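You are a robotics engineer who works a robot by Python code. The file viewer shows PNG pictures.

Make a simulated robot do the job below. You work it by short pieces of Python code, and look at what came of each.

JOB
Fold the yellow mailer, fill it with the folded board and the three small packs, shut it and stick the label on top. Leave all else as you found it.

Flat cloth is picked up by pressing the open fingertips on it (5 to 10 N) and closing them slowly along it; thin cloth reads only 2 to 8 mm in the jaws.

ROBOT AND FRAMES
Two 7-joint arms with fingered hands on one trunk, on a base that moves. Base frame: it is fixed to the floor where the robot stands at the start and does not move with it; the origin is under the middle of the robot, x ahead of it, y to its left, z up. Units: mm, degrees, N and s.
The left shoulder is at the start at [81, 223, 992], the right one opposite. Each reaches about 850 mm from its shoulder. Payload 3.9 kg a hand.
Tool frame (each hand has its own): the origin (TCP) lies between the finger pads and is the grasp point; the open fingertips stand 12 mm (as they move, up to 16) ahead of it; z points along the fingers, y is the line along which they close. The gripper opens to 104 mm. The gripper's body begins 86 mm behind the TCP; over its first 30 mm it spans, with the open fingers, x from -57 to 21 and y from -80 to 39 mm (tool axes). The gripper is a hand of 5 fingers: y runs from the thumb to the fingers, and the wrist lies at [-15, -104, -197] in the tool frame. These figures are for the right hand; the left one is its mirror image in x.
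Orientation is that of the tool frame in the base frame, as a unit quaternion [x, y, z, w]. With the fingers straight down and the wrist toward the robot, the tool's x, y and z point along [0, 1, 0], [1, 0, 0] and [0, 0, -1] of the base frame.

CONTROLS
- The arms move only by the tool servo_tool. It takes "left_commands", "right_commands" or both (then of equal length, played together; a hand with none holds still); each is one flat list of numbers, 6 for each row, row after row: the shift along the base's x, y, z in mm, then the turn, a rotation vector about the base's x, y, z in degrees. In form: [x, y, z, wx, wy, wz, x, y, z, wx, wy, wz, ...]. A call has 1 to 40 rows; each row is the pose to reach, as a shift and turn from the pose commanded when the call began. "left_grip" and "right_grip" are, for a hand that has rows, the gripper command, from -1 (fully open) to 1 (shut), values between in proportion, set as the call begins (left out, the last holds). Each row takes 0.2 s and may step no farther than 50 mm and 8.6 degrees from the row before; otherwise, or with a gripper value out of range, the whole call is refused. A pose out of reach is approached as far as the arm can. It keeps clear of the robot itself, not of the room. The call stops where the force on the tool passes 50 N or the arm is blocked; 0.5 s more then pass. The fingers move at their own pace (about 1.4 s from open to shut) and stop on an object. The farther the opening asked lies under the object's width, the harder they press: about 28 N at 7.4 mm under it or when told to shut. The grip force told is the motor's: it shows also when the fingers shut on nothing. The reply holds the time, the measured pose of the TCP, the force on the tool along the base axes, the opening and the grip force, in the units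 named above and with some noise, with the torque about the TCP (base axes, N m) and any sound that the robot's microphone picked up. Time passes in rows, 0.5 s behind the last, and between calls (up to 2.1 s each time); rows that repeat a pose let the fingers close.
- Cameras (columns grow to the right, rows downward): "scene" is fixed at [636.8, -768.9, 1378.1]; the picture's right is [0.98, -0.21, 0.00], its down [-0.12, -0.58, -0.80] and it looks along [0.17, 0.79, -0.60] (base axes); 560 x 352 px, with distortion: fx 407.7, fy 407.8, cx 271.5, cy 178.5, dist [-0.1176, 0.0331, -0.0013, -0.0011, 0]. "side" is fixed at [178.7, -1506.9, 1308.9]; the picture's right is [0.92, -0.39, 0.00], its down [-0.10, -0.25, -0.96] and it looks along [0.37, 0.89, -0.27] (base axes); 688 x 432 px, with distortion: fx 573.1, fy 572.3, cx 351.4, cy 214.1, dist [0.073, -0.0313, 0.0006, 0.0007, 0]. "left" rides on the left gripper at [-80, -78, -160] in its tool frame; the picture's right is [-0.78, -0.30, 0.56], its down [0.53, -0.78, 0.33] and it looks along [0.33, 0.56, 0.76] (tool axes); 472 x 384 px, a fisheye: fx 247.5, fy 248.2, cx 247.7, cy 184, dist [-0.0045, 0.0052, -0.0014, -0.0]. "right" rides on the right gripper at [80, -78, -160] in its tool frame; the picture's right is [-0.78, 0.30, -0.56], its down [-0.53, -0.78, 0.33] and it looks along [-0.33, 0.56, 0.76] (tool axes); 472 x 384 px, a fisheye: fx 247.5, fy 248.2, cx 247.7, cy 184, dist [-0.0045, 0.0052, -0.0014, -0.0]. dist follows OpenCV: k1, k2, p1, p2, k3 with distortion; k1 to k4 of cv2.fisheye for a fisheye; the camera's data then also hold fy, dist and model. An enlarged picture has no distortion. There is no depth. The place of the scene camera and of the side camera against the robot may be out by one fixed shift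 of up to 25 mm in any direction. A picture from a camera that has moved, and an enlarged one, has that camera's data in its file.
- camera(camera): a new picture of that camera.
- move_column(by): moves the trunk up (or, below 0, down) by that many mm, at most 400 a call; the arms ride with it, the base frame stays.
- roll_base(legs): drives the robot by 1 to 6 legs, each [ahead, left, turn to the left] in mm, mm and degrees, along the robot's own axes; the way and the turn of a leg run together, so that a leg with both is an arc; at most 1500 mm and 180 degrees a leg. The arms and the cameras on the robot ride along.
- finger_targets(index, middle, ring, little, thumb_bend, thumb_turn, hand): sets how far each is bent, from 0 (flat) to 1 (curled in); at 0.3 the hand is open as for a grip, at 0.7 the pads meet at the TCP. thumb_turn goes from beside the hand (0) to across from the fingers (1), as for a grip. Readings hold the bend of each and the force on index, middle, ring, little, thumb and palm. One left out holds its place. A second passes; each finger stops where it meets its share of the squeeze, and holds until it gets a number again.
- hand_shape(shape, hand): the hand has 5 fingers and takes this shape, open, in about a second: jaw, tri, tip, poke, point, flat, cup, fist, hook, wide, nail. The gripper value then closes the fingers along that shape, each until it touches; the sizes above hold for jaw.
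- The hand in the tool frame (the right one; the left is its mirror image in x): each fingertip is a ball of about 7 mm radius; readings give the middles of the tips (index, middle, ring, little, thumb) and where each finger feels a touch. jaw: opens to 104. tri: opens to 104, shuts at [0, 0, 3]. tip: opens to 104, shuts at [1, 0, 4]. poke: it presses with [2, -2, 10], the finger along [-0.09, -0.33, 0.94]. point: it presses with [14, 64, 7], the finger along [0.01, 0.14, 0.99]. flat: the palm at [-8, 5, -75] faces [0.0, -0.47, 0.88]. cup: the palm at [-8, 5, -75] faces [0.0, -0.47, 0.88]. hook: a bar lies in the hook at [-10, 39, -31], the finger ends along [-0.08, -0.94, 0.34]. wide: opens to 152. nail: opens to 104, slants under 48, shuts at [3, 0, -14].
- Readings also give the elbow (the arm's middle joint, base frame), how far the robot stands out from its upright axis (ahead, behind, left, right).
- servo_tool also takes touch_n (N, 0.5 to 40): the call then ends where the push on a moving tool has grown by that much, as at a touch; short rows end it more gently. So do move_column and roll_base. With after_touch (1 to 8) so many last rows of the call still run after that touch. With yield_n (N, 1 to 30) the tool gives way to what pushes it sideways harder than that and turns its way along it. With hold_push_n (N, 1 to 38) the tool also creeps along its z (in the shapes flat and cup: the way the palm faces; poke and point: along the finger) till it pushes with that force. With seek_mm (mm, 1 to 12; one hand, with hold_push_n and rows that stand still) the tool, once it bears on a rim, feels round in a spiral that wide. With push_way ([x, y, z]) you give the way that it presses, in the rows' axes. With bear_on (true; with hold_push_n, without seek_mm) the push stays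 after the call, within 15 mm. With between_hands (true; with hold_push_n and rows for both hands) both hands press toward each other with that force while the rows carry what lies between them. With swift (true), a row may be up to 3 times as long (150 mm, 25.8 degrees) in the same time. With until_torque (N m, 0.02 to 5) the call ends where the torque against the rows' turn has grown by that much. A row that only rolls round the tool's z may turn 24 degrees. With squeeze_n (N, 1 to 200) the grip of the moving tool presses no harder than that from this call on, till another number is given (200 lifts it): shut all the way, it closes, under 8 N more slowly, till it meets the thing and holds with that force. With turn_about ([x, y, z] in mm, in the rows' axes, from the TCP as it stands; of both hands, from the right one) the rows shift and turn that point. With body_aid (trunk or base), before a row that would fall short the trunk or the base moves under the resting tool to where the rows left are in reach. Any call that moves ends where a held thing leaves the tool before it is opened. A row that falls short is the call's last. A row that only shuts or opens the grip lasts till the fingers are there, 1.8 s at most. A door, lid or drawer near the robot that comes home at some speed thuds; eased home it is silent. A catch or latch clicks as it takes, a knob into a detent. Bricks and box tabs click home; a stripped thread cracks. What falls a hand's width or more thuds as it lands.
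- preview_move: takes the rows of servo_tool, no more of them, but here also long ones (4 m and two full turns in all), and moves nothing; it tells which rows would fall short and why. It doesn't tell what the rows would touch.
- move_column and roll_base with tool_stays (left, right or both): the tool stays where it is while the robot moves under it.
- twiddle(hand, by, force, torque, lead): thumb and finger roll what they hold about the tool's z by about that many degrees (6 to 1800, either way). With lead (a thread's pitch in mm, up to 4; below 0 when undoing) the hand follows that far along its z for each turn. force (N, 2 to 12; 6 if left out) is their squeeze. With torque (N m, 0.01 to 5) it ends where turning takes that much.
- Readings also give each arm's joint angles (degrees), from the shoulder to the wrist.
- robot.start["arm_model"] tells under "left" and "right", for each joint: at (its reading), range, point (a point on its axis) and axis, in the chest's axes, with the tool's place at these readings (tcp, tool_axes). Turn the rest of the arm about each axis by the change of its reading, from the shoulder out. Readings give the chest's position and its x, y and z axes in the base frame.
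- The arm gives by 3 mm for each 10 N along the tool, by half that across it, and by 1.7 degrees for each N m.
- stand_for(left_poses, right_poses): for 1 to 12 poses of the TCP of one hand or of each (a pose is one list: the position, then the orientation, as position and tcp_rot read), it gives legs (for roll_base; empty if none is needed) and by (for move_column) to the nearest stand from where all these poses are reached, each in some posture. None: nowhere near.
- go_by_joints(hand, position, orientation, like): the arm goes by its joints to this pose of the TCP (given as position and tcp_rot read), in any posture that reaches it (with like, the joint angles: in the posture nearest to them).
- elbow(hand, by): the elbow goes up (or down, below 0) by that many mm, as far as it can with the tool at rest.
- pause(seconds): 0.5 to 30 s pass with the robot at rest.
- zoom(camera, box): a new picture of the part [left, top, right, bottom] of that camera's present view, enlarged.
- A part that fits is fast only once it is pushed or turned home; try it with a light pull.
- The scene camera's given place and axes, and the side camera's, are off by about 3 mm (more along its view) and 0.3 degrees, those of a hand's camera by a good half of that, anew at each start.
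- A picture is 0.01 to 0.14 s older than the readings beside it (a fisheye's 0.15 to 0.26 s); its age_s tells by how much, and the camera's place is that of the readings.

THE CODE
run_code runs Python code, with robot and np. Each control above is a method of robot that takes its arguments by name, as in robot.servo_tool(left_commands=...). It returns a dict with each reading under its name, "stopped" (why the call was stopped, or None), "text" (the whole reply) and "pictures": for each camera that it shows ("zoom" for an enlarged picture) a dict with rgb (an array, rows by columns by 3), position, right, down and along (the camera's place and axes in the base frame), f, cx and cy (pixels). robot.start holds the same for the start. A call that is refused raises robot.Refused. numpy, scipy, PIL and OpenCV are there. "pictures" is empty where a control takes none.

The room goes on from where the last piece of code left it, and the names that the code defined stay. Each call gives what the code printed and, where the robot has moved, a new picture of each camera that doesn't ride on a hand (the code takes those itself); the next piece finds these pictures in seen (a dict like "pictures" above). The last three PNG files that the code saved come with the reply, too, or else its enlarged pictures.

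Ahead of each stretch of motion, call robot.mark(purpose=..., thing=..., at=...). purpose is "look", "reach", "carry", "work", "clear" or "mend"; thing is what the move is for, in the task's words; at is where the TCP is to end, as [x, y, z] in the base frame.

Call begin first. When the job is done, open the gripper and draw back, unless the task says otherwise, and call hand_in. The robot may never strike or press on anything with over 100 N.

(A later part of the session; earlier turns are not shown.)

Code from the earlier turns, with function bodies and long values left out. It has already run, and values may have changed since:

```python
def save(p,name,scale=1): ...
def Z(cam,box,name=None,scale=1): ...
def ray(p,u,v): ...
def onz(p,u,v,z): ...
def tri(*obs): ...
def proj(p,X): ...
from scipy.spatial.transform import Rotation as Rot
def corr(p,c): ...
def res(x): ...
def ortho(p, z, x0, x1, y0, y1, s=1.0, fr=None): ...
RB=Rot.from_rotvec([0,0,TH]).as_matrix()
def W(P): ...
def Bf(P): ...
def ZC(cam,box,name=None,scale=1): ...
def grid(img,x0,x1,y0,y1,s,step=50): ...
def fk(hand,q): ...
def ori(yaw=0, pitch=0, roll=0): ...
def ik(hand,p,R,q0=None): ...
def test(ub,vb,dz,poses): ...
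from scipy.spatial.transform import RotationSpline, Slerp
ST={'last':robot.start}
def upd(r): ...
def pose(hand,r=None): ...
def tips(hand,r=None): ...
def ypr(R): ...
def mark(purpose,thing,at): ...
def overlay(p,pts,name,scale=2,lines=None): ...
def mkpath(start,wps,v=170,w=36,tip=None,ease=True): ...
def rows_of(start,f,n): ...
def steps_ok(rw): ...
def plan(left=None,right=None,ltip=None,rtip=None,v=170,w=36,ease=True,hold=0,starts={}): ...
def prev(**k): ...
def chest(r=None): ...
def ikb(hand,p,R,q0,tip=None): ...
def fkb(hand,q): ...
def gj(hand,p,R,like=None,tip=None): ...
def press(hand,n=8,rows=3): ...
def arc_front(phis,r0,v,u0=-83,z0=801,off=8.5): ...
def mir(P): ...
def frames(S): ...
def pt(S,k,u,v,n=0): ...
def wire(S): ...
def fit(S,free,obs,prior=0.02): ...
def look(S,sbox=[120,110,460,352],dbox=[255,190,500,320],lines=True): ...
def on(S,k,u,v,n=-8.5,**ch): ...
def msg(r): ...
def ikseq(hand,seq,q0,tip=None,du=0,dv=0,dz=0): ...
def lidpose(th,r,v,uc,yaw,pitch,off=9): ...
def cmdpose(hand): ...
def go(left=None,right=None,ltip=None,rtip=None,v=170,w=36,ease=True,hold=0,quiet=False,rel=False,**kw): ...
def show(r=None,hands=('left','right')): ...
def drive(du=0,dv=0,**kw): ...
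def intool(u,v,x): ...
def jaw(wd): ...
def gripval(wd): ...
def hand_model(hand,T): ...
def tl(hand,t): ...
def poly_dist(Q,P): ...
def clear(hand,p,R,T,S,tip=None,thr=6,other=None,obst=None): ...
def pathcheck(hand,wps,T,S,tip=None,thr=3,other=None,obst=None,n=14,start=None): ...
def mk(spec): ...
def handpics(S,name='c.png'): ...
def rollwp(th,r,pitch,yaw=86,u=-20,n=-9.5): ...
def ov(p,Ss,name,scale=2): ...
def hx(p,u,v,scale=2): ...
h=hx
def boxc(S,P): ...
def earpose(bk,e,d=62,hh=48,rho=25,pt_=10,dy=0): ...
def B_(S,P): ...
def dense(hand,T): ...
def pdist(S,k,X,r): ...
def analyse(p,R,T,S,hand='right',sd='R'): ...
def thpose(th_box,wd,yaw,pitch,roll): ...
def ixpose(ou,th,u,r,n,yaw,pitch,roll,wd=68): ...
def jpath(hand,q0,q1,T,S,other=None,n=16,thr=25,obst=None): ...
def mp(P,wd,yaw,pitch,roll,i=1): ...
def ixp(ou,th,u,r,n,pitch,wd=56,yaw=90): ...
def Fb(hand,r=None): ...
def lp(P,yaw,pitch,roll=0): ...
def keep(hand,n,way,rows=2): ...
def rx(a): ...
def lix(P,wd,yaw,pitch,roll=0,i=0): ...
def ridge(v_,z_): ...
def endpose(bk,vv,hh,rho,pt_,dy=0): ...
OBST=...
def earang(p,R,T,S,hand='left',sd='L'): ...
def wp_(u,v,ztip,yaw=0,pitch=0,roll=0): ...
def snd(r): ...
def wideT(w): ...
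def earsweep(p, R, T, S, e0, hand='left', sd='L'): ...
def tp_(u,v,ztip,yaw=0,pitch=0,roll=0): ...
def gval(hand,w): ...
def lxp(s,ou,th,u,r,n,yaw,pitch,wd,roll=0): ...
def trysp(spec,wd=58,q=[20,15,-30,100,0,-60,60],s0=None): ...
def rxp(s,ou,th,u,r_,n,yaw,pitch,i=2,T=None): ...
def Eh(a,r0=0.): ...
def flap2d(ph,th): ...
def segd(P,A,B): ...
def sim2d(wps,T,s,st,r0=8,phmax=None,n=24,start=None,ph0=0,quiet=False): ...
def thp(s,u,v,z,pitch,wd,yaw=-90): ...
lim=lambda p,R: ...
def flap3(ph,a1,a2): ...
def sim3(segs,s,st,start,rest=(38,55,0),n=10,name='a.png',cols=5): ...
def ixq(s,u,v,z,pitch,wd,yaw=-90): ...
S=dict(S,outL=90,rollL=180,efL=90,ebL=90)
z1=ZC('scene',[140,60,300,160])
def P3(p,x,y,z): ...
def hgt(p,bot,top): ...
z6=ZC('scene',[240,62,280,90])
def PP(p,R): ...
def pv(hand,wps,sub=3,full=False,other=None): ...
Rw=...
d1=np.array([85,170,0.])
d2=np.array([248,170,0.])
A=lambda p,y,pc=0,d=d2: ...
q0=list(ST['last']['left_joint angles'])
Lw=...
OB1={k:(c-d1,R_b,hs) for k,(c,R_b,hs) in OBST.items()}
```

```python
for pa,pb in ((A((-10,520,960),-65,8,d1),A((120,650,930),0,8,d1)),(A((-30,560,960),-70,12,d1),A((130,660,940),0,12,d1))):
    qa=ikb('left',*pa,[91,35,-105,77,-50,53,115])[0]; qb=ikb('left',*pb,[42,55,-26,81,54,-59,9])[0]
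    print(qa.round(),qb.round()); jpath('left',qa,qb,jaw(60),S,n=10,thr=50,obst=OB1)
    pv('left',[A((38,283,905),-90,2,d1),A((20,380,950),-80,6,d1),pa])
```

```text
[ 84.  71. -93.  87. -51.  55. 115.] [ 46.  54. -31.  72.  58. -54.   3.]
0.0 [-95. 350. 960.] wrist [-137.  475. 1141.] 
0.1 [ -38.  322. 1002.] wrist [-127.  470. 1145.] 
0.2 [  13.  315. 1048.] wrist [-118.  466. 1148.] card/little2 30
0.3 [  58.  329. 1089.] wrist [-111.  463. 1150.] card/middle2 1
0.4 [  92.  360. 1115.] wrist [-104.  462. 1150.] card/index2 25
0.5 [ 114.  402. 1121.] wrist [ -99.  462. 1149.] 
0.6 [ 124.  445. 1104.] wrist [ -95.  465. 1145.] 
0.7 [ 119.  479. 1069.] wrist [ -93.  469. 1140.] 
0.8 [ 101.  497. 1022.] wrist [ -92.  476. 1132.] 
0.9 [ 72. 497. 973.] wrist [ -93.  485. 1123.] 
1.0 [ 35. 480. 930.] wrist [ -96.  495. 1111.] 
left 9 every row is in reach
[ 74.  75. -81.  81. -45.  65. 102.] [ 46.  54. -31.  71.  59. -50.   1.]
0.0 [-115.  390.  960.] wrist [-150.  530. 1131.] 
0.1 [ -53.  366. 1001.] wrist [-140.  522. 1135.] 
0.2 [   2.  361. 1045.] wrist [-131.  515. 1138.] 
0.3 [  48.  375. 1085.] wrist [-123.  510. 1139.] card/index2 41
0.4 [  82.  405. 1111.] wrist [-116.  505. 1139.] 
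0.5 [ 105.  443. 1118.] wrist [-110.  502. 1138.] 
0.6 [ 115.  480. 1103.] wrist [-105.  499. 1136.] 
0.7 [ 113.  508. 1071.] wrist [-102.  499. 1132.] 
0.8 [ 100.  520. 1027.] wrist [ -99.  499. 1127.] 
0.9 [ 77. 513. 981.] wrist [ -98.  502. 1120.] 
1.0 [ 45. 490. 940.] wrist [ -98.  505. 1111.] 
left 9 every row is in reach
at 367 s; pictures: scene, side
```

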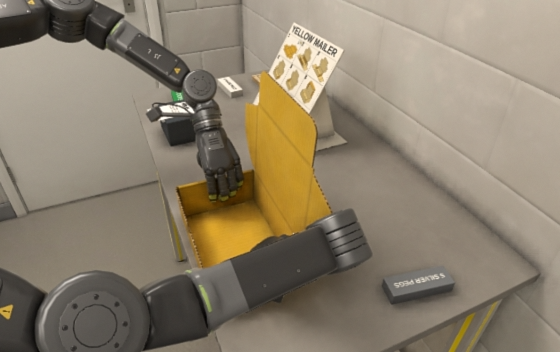

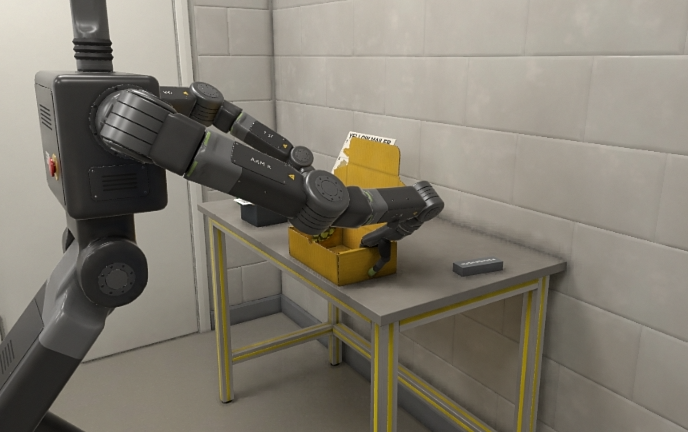

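```python
pl,Rl=pose('left'); pr,Rr=pose('right')
mark('carry','yellow mailer',pl+d1)
r=go(left=[(pl+[0,0,5],Rl)],right=[(pr+[0,0,5],Rr)],v=40,ease=False)
Fl,Fr=np.array(r['left_ft_force']),np.array(r['right_ft_force'])
if not r['stopped'] and abs(Fl[2])<4 and abs(Fr[2])<4:
    r=drive(85,170)
    S=dict(S,u=S['u']+85,v=S['v']+170,z=4)
    a,b=look(S,sbox=[170,40,400,290],dbox=[255,130,460,280])
```

```text
t 368.5 stopped: None 
  left [-43.4 114.3 839.6] ypr [-91.    2.3   0. ] F [-1.1  3.   0.3] w 10.9 ff [12.8, 4.8, 0.9, 1.0, 22.7, 0.1] q [91, 27, -125, 68, -26, 43, 93]
     tips [[-51, 105, 838], [-33, 104, 837], [-17, 103, 841], [-2, 104, 853], [-45, 123, 838]]
  right [ -34.8 -149.6  818.3] ypr [112.9   1.6   1. ] F [ 0.6 -2.5 -1.7] w 9.6 ff [13.4, 6.9, 0.8, 0.1, 19.9, 0.0] q [59, 17, -45, 40, 83, -94, -100]
     tips [[-51, -126, 812], [-30, -128, 814], [-12, -128, 814], [-10, -90, 832], [-44, -147, 824]]
t 370.8 stopped: None 
  left [ 43.8 281.7 838.3] ypr [-91.2   2.4  -0.1] F [-0.7  3.5  1.3] w 10.9 ff [12.8, 5.0, 0.9, 1.1, 22.8, 0.0] q [91, 27, -125, 68, -26, 43, 93]
     tips [[36, 272, 837], [54, 271, 836], [70, 270, 839], [85, 271, 852], [42, 291, 837]]
  right [ 51.3  18.8 818.4] ypr [112.6   1.8   0.8] F [ 0.4 -3.6 -2.1] w 9.7 ff [11.5, 6.0, 0.8, 0.0, 19.3, 0.0] q [59, 17, -45, 40, 83, -94, -100]
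     tips [[34, 44, 814], [56, 41, 814], [75, 41, 814], [76, 78, 833], [42, 22, 825]]
robot at [-478.1  178.4] 10.1
at 371 s; pictures: scene, side, a.png, b.png
```

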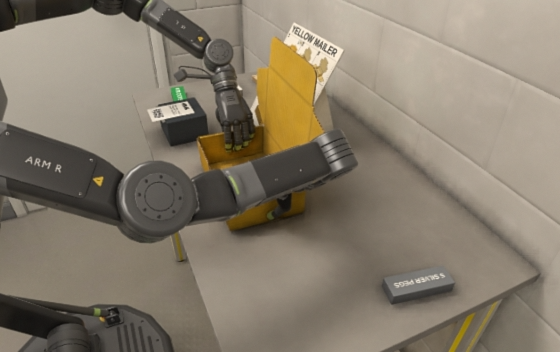

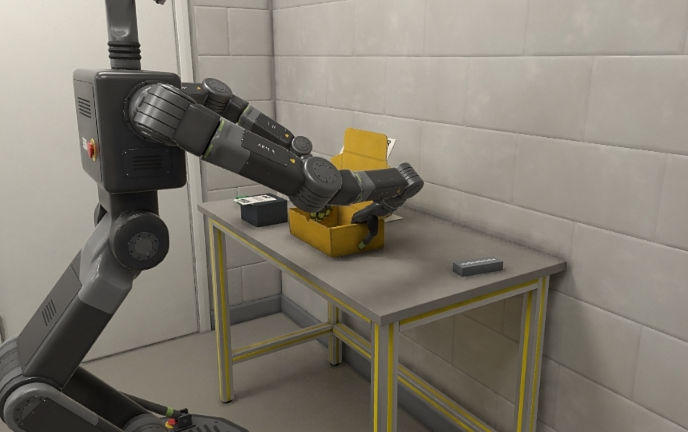

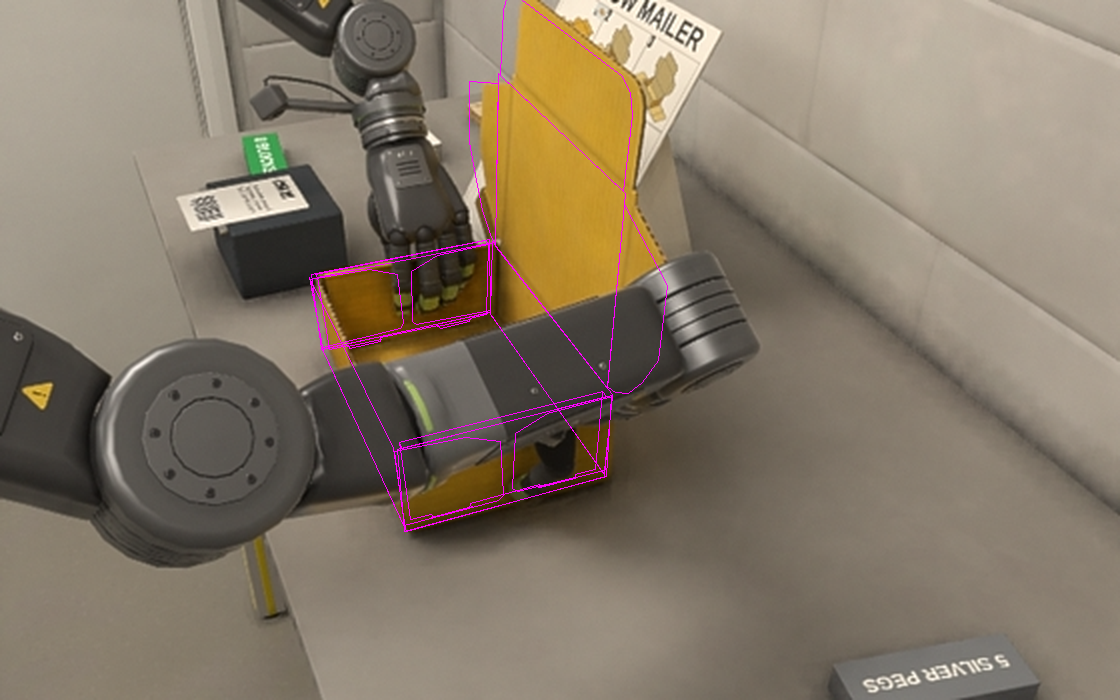

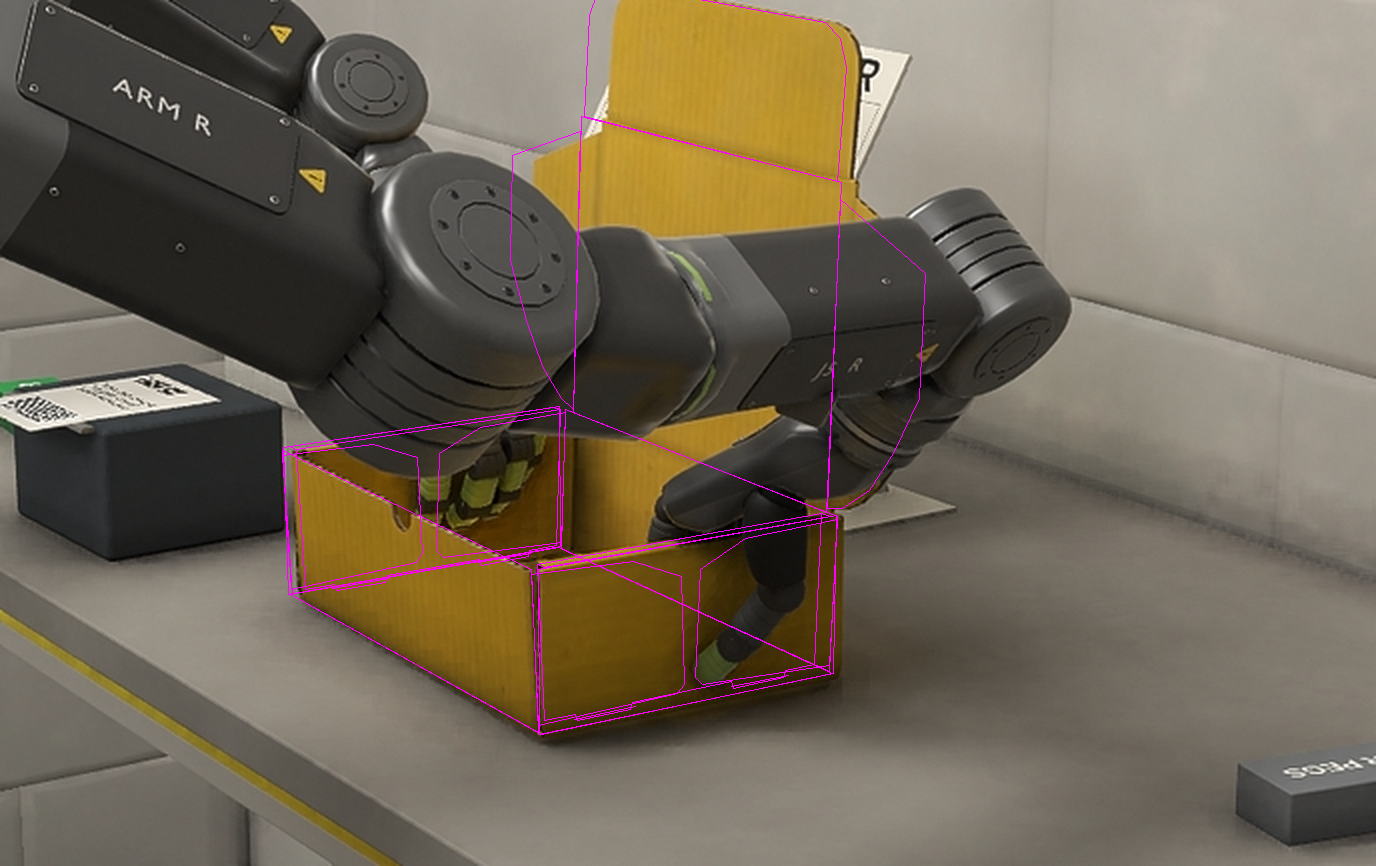

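```python
obs=[(h(b,541,737),'base',(-81.5,-128)),(h(b,840,677),'base',(81.5,-128)),(h(b,299,598),'base',(-81.5,128)),(h(b,292,452),'front',(-159.5,126)),(h(b,535,572),'front',(-159.5,-126)),
(h(a,408,532),'base',(-81.5,-128)),(h(a,319,276),'front',(-159.5,126)),(h(b,857,181),'lid',(319,-117)),(h(b,600,119),'lid',(319,117)),(h(a,637,190),'lid',(319,-117)),(h(a,513,74),'lid',(319,117)),(h(b,535,160),'wL',(288,187)),(h(a,482,83),'wL',(288,187))]
S=fit(S,['u','v','yaw','z','roll','front','back','lid'],obs)
OBST['card']=(np.array([260.,345,960]),np.eye(3),np.array([88,132,165.]))
def go2(lead=0,left=None,right=None,ltip=None,rtip=None,v=170,w=36,ease=True,hold=0,quiet=False,rel=False,force=False,**kw):
    starts={} if rel else {hd:cmdpose(hd) for hd,x_ in(('left',left),('right',right)) if x_ is not None}
    c=plan(left,right,ltip,rtip,v,w,ease,hold,starts); c={k:[0.]*6*lead+x for k,x in c.items()}
    t=robot.preview_move(**c)['text']
    if 'fall short' in t and not force: print('NOT MOVED:',t); raise RuntimeError('out of reach')
    r=upd(robot.servo_tool(**c,**kw))
    if not quiet: show(r,[h_ for h_,x_ in(('left',left),('right',right)) if x_ is not None])
    return r
LW=[(np.array([42,283,895.]),ori(-91,2)),(np.array([20,380,950.]),ori(-82,6)),(np.array([-30,560,960.]),ori(-70,12))]
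RW=[(np.array([44,22,892.]),ori(106,2)),(np.array([25,-90,920.]),ori(92,2)),(np.array([55,-240,885.]),ori(79.4,0))]
pathcheck('left',LW,jaw(60),S,thr=8,obst=OBST,n=20); pathcheck('right',RW,jaw(66),S,thr=8,obst=OBST,n=20)
```

```text
rms 0.77 {'u': 42.5, 'v': 154.5, 'yaw': -2.0, 'front': 88.6, 'back': 85.7, 'lid': 0.8, 'z': 2.6, 'tuck': -2, 'wR': 1.6, 'ebR': 90, 'efR': 87.2, 'outR': 90, 'rollR': 180, 'ebL': 90, 'tilt': -0.0, 'roll': -0.6, 'efL': 90, 'outL': 90, 'rollL': 180}
left path: clear
right path: ['1/20: wR/flange -3', '2/20: wR/flange 2']
at 371 s; pictures: none, as the robot has not moved
```

```python
RW=[(np.array([38,22,892.]),ori(102,2)),(np.array([25,-90,920.]),ori(90,2)),(np.array([55,-240,885.]),ori(79.4,0))]
mark('clear','yellow mailer',LW[-1][0])
r=go2(lead=2,left=LW,right=RW,left_grip=gval('left',62),right_grip=gval('right',68),v=190,w=36)
S=dict(S,z=0,roll=0)
a,b=look(S,sbox=[170,40,400,290],dbox=[255,130,460,280]); L2,R2=handpics(S)
```

```text
t 375.4 stopped: None 
  left [-27.7 559.6 958.3] ypr [-70.1  11.9  -0.2] F [-1.1  0.4 -0.1] w 62.8 ff [0.1, 0.1, 0.0, 0.1, 0.1, 0.0] q [104, 74, -121, 82, -32, 59, 93]
     tips [[-19, 522, 962], [-3, 527, 961], [10, 535, 966], [25, 538, 978], [-41, 595, 947]]
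  right [  55.4 -239.2  884.2] ypr [79.6  0.6 -0.6] F [ 0.8  0.4 -0.1] w 67.6 ff [0.1, 0.0, 0.0, 0.0, 0.1, 0.0] q [60, 40, -32, 37, 85, -94, -94]
     tips [[57, -198, 881], [73, -200, 881], [91, -203, 885], [103, -207, 897], [48, -280, 881]]
at 375 s; pictures: scene, side, a.png, b.png, c.png
```

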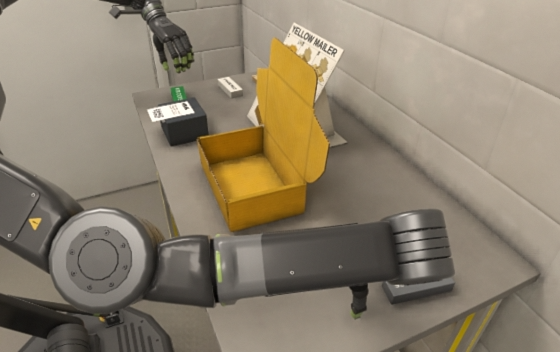

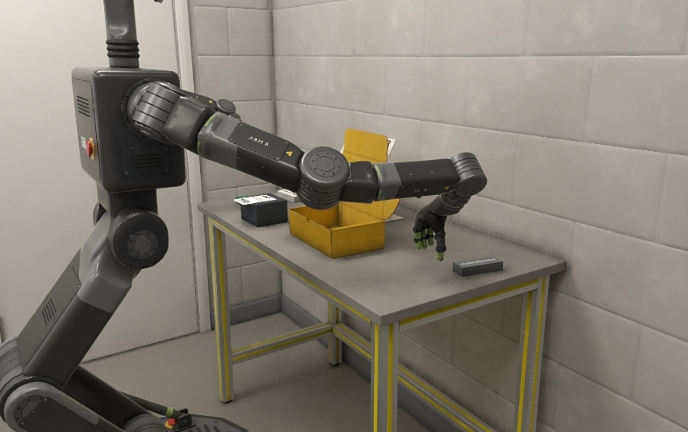

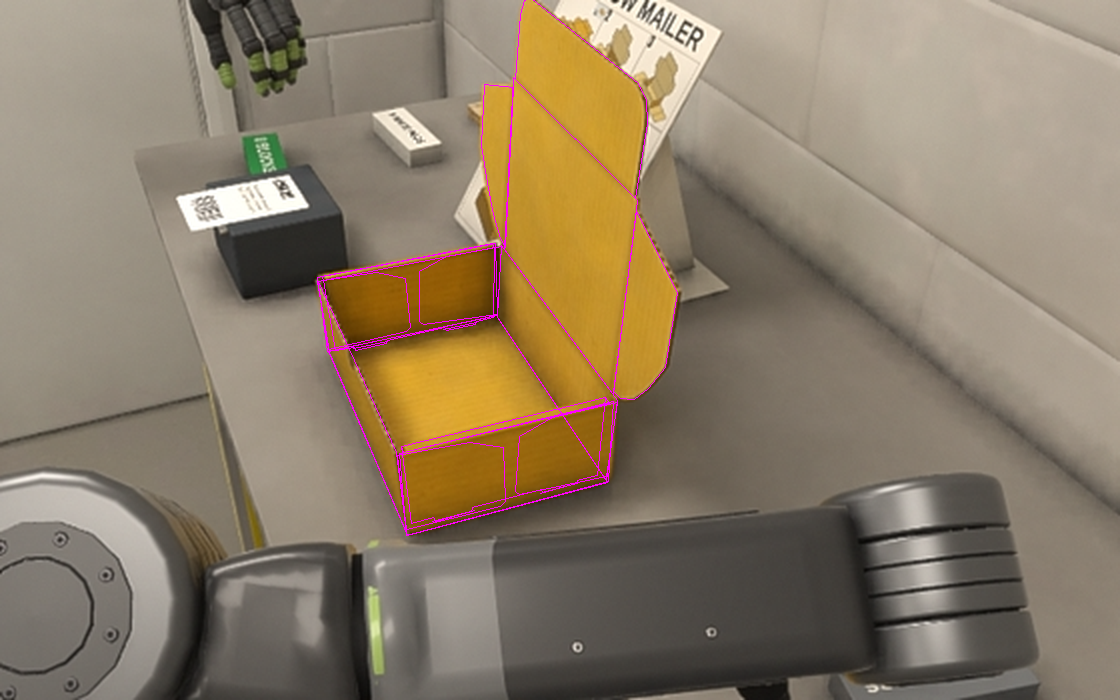

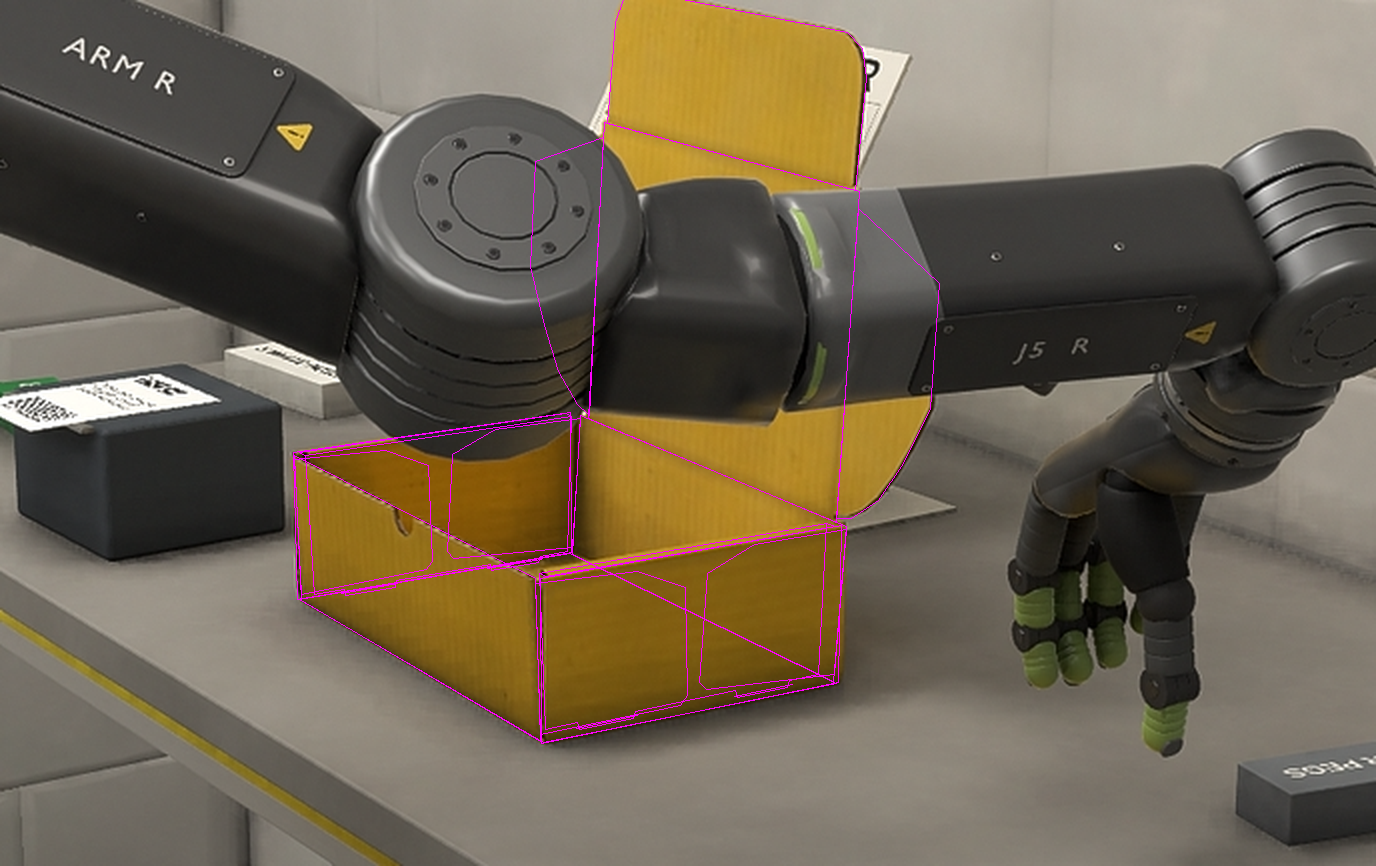

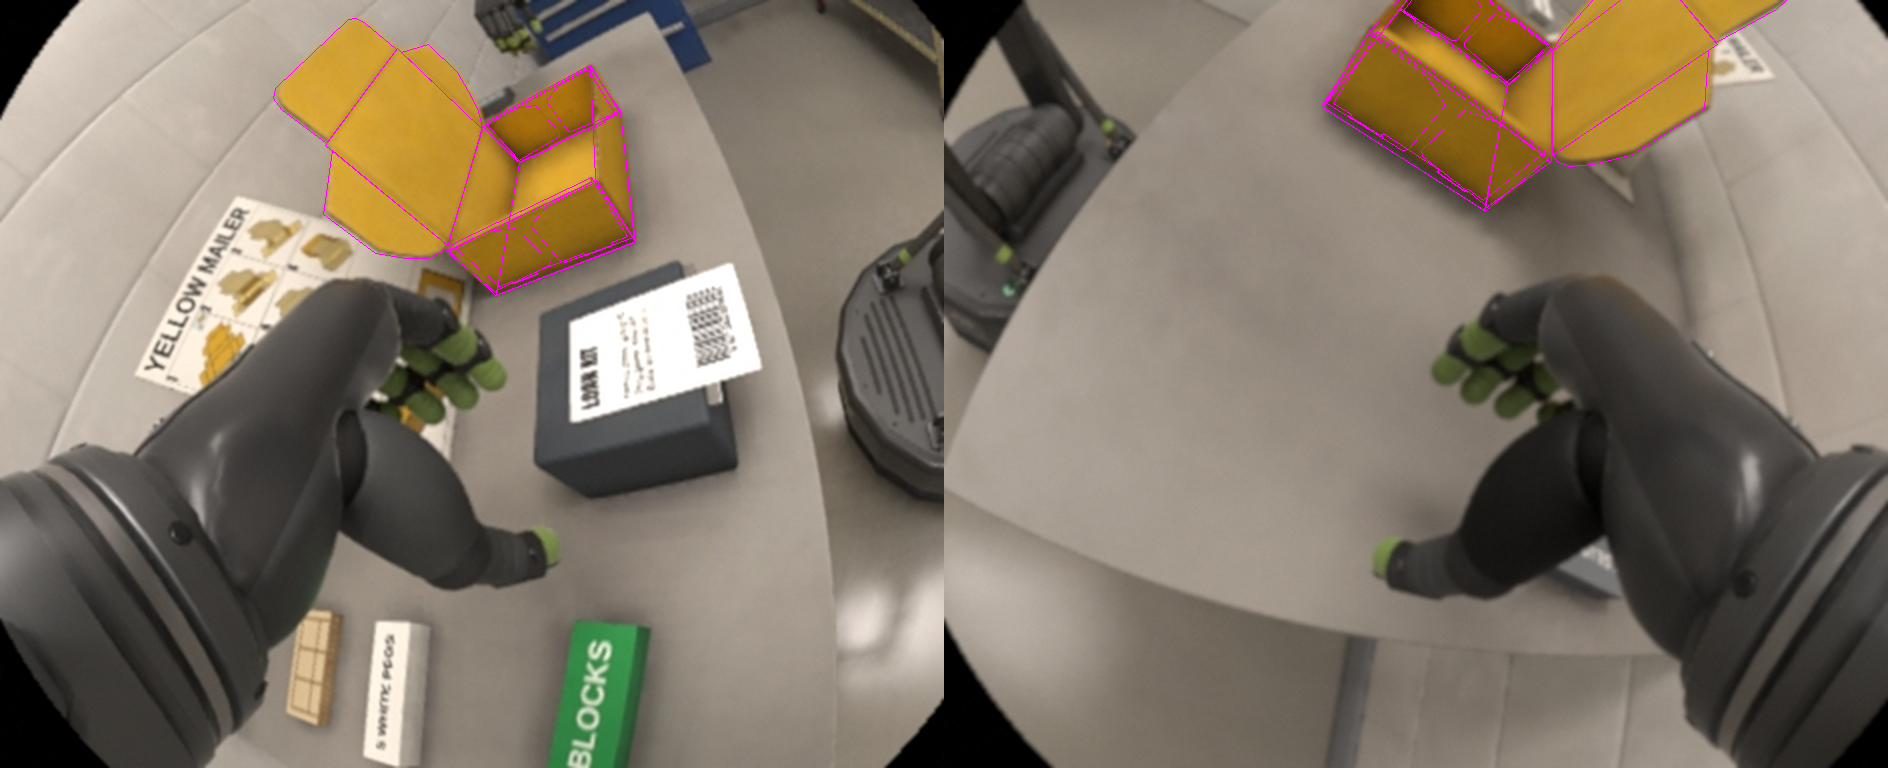

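```python
zb=ZC('left',[130,290,230,384]); overlay(zb,None,'a.png',2,None)
zg=ZC('left',[250,290,350,384]); overlay(zg,None,'b.png',2,None)
zlab=ZC('left',[255,120,395,260]); overlay(zlab,None,'c.png',2,None)
Lfull=L2
```

```text
at 375 s; pictures: a.png, b.png, c.png
```

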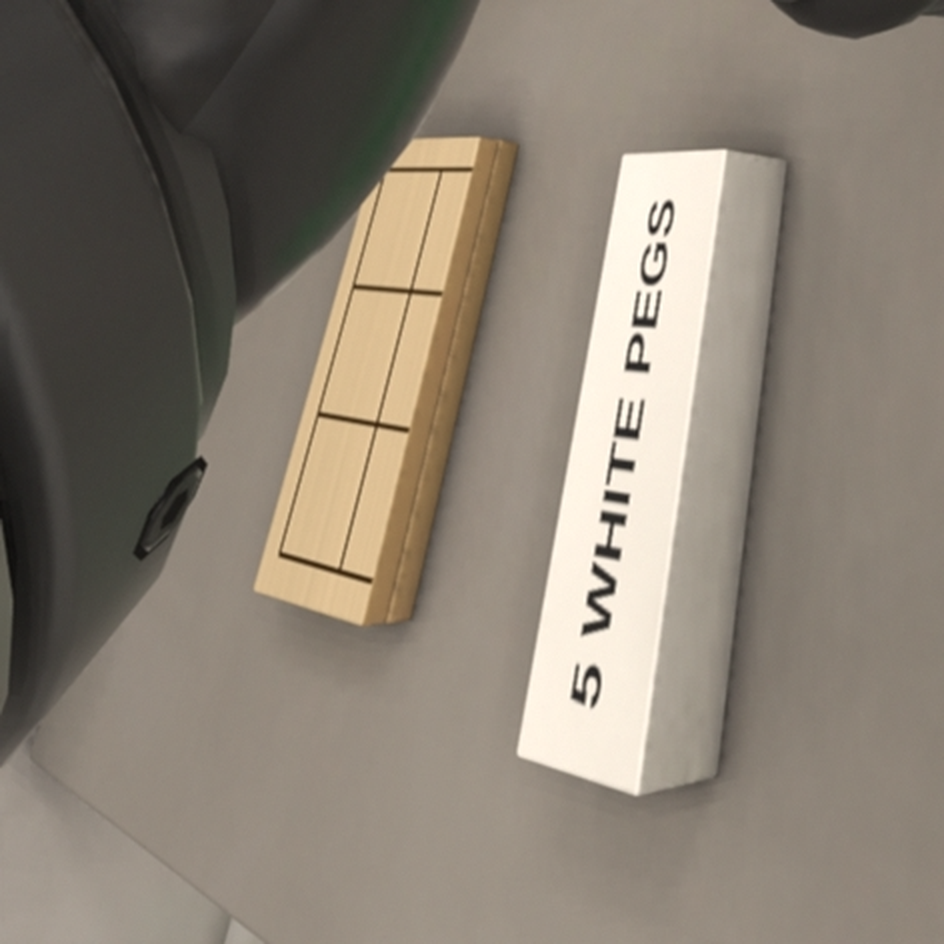

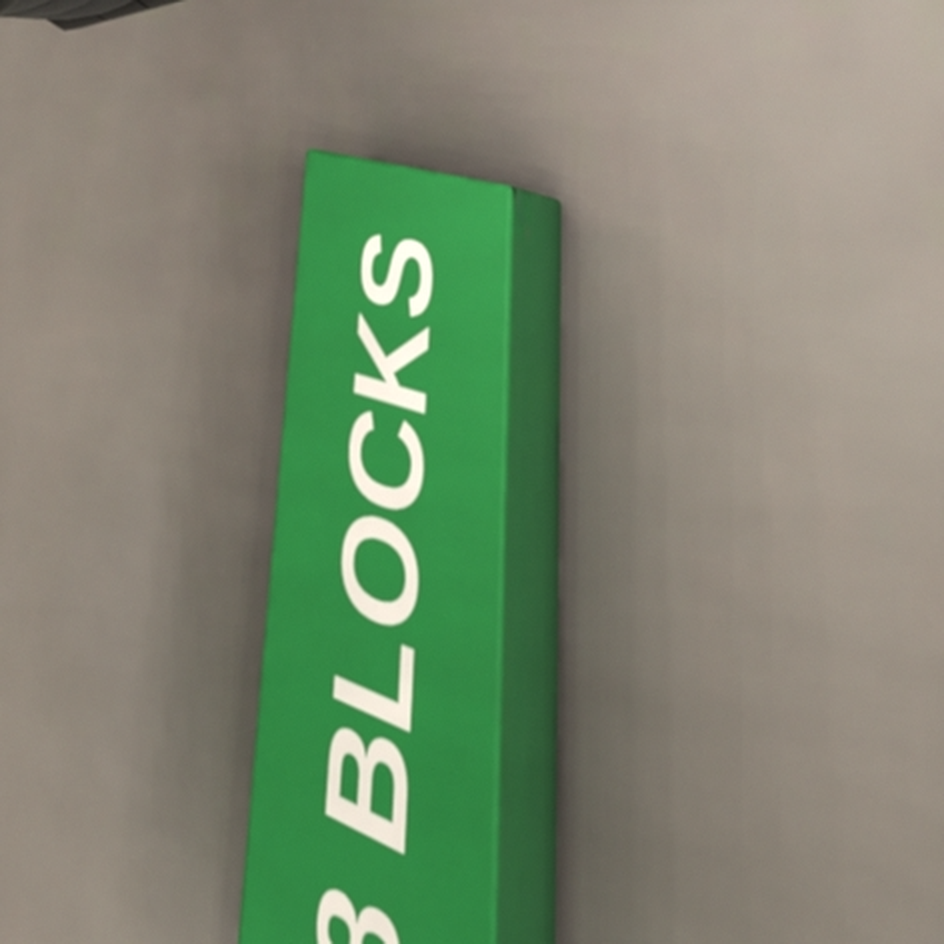

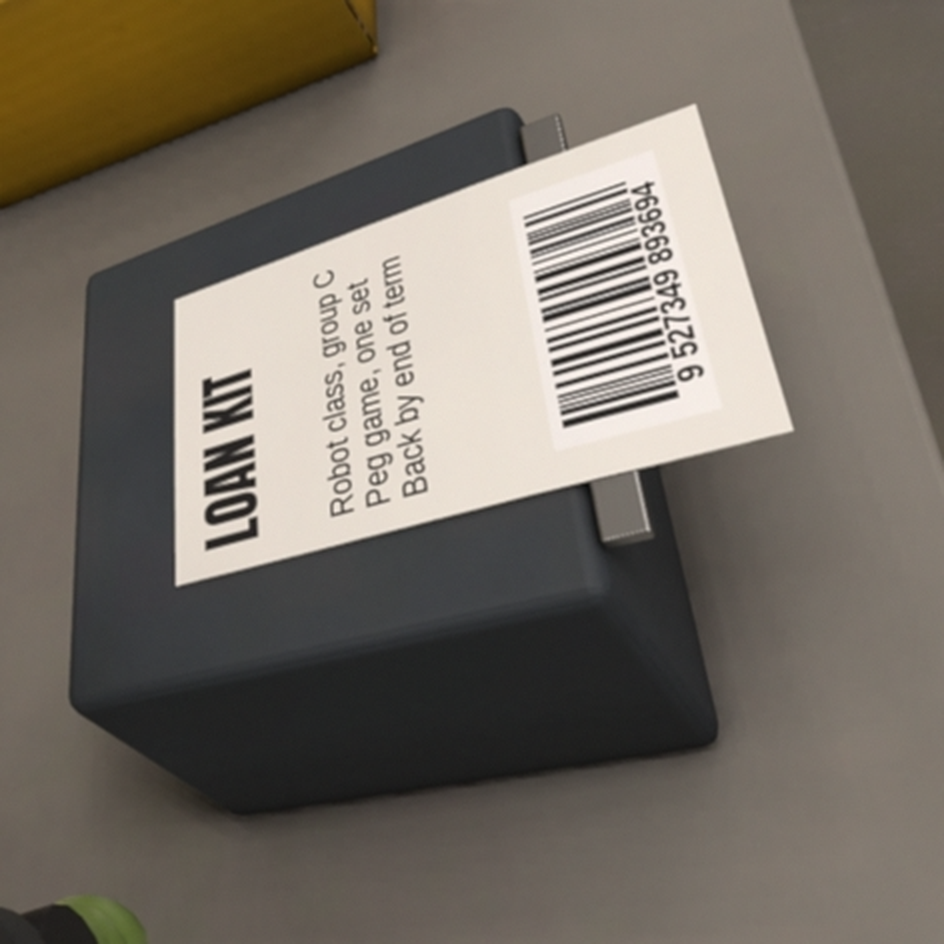

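```python
zsl=ZC('scene',[140,80,220,150]); overlay(zsl,None,'a.png',2,None)
zdl=ZC('side',[225,180,305,232]); overlay(zdl,None,'b.png',2,None)
```

```text
at 375 s; pictures: a.png, b.png
```

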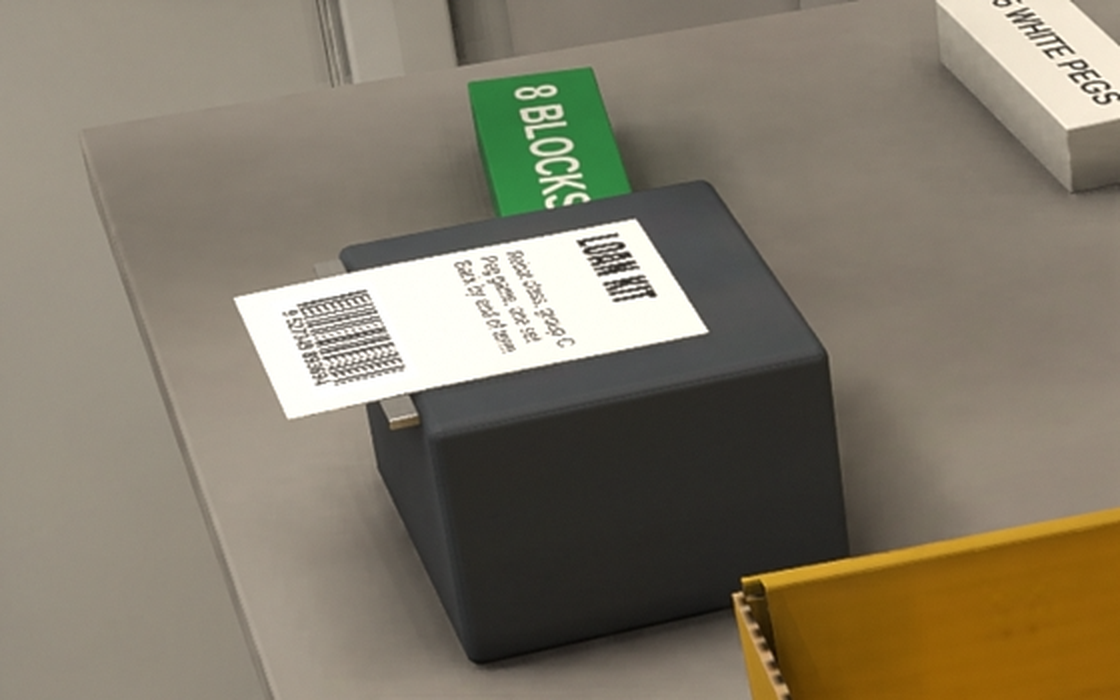

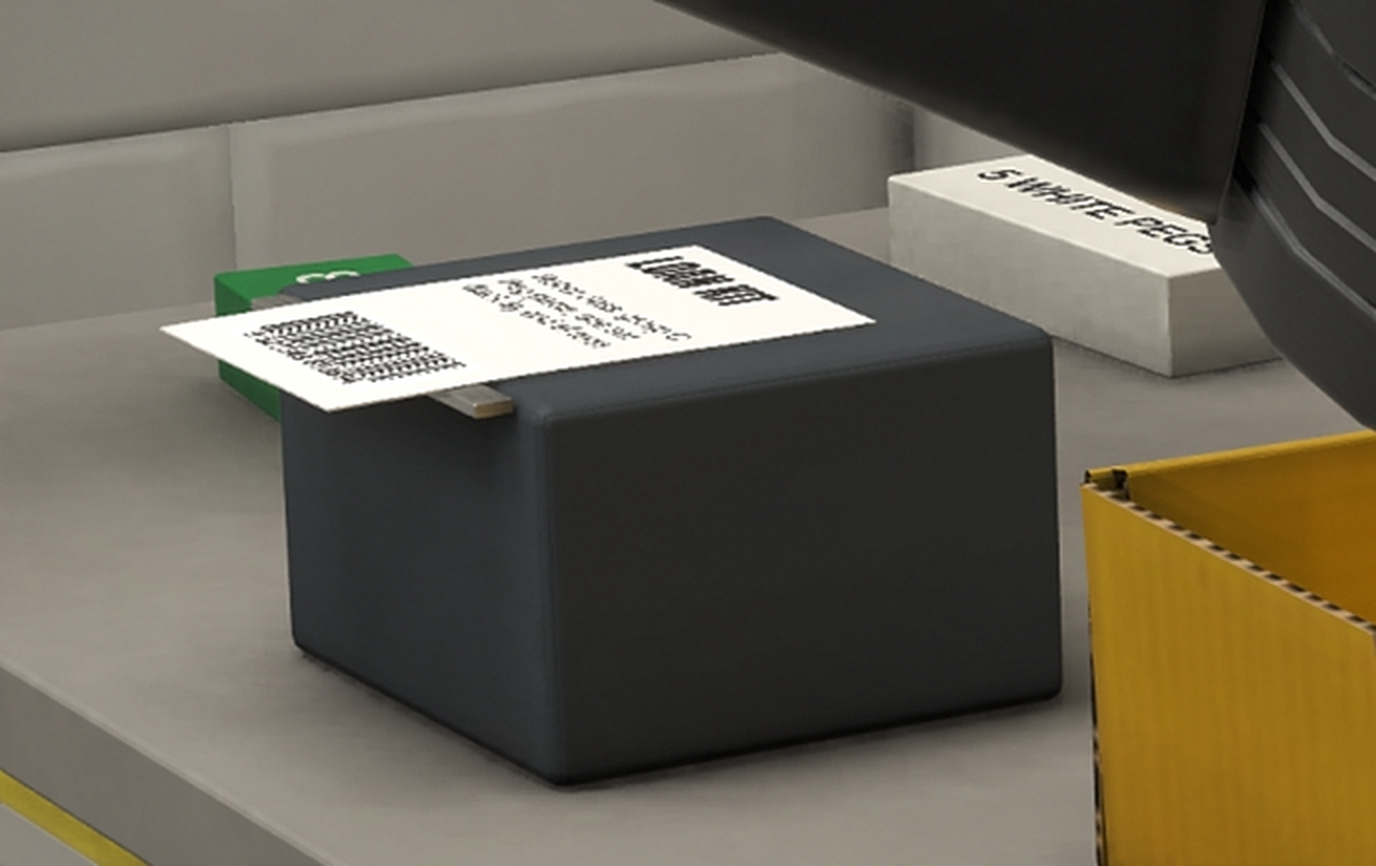

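```python
def T3(*o):
    X,e=tri(*[h(*a_) for a_ in o]); return Bf(X).round(1),e
print('board FL',T3((zb,366,626),(z6,366,343)),'bottom',T3((zb,411,619),(z6,368,446)))
print('board top',[P3(zb,*c_,817.5).round(1) for c_ in ((366,626),(481,137),(253,589),(412,141))],'bot',[P3(zb,*c_,799.5).round(1) for c_ in ((411,619),(518,145))])
print('white',[T3((zb,*a_),(z1,*b_)) for a_,b_ in (((725,149),(641,231)),((622,155),(721,215)),((517,754),(626,125)),((636,796),(549,140)))])
print('white top',[P3(zb,*c_,823.5).round(1) for c_ in ((725,149),(622,155),(517,754),(636,796))])
print('green h',hgt(zg,(561,203),(513,186)),hgt(zdl,(219,378),(214,273)))
print('green',[P3(zg,*c_,829.5).round(1) for c_ in ((513,186),(309,150),(497,940),(240,940))],[P3(zsl,*c_,829.5).round(1) for c_ in ((468,82),(591,68))],T3((zsl,468,82),(zdl,214,273)))
LAB=[T3((zlab,*a_),(zsl,*b_),(zdl,*c_)) for a_,b_,c_ in (((695,104),(288,419),(329,412)),((794,430),(233,297),(159,329)),((176,586),(637,219),(697,246)),((174,299),(709,332),(876,322)))]
print('label',LAB)
print('bar',T3((zlab,556,114),(zsl,391,421),(zdl,474,405)),T3((zlab,651,532),(zsl,314,264),(zdl,251,299)),T3((zlab,521,127),(zsl,419,416),(zdl,513,400)))
print('block',T3((zlab,510,113),(zsl,432,432),(zdl,545,415)),T3((zlab,92,280),(zsl,826,356),(zdl,1050,338)))
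```

```text
board FL (array([271. , 732.2, 814.8]), [2.2, 2.2]) bottom (array([270.9, 731.7, 800.1]), [1.4, 1.4])
board top [array([263.1, 730.2, 817.5]), array([270.7, 617.2, 817.5]), array([321.7, 733.1, 817.5]), array([308.1, 619.8, 817.5])] bot [array([269.5, 731.3, 799.5]), array([275.9, 617.6, 799.5])]
white [(array([154.3, 616.2, 824. ]), [1.2, 1.2]), (array([195.4, 619.4, 823.5]), [1.0, 1.0]), (array([186.5, 737.2, 824.3]), [1.5, 1.5]), (array([145.4, 734.5, 824.5]), [1.2, 1.2])]
white top [array([153.1, 616.1, 823.5]), array([193.9, 619.3, 823.5]), array([185.2, 736.8, 823.5]), array([144.7, 734.4, 823.5])]
green h (array([-31.1, 613. , 799.5]), np.float64(23.0), np.float64(0.5)) (array([-18.3, 731.4, 799.5]), np.float64(23.75), np.float64(0.2))
green [array([-34.1, 613.1, 829.5]), array([  5.7, 609.2, 829.5]), array([-24.5, 705.7, 829.5]), array([ 17.1, 716. , 829.5])] [array([-19.8, 720.1, 829.5]), array([ 20.4, 714.9, 829.5])] (array([-17.6, 733.7, 823.1]), [0.5, 0.5])
label [(array([-122.1,  422.1,  874.2]), [0.5, 0.7, 0.6]), (array([-124.2,  498. ,  874.6]), [0.3, 0.7, 0.7]), (array([-10.2, 500.3, 875.1]), [1.0, 0.9, 0.3]), (array([ -8.5, 424.4, 875.2]), [0.8, 0.8, 0.3])]
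bar (array([-97.6, 411.2, 874.1]), [0.5, 0.6, 0.2]) (array([-100.1,  510.5,  874.4]), [0.7, 0.7, 0.3]) (array([-90.2, 410.9, 874.1]), [0.8, 0.6, 0.3])
block (array([-87.9, 403.7, 872.3]), [1.0, 0.5, 1.0]) (array([ 18.4, 404.8, 871.9]), [1.4, 0.8, 0.6])
at 375 s; pictures: none, as the robot has not moved
```

```python
BRD=dict(c=np.array([302.,676.3,815.5]),yaw=3.3); WHT=dict(c=np.array([170.3,677,823.5]),yaw=4.2); GRN=dict(c=np.array([-4.3,670.5,823.5]),yaw=-6.2)
OBST['label']=(np.array([-52.,458,838]),np.eye(3),np.array([73,57,38.]))
pb=(np.array([138.,674,895]),ori(3,4))
qa=list(ST['last']['left_joint angles']); qb=ikb('left',*pb,[46,54,-31,71,59,-50,1])[0]; print(qb.round())
jpath('left',qa,qb,jaw(62),S,n=10,thr=60,obst=OBST)
```

```text
[ 53.  52. -42.  59.  62. -50.   1.]
0.0 [-28. 561. 959.] wrist [ -63.  701. 1130.] 
0.1 [ 44. 545. 996.] wrist [ -45.  692. 1139.] 
0.2 [ 107.  543. 1036.] wrist [ -30.  683. 1145.] card/middle2 51
0.3 [ 158.  558. 1071.] wrist [ -16.  675. 1149.] card/index2 42
0.4 [ 196.  586. 1094.] wrist [  -4.  669. 1150.] 
0.5 [ 220.  621. 1098.] wrist [   6.  665. 1147.] 
0.6 [ 229.  657. 1081.] wrist [  14.  663. 1142.] 
0.7 [ 224.  685. 1045.] wrist [  20.  664. 1133.] 
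0.8 [206. 698. 997.] wrist [  23.  667. 1121.] 
0.9 [176. 695. 943.] wrist [  23.  674. 1105.] 
1.0 [138. 674. 895.] wrist [  19.  683. 1085.]
at 375 s; pictures: none, as the robot has not moved
```

```python
mark('reach','folded board',(302,676,808))
r=gj('left',*pb,like=qb)
if not r['stopped']:
    r=drive(160,0)
    L2,R2=handpics(S)
```

```text
t 379.1 stopped: None 
  left [136.7 673.2 894.9] ypr [2.9 4.2 0.2] F [ 0.7 -0.3  0.1] w 62.8 ff [0.1, 0.0, 0.0, 0.0, 0.0, 0.0] q [53, 52, -41, 60, 62, -51, 1]
     tips [[175, 670, 894], [175, 687, 893], [172, 702, 898], [175, 717, 910], [98, 671, 889]]
t 381.3 stopped: None 
  left [300.4 675.3 895.8] ypr [2.9 4.2 0.2] F [0.1 0.2 0.3] w 62.8 ff [0.0, 0.0, 0.0, 0.0, 0.1, 0.1] q [53, 52, -41, 60, 62, -51, 0]
     tips [[339, 672, 895], [339, 689, 894], [336, 704, 899], [338, 719, 911], [262, 673, 890]]
  right [ 217.3 -240.7  886. ] ypr [79.6  0.6 -0.6] F [-0.3 -0.4  0. ] w 67.6 ff [0.0, 0.0, 0.0, 0.0, 0.0, 0.1] q [60, 41, -32, 39, 85, -94, -93]
     tips [[219, -199, 882], [235, -202, 882], [253, -205, 887], [265, -208, 899], [210, -281, 883]]
robot at [-317.5  178.5] 10.3
at 381 s; pictures: scene, side, c.png
```

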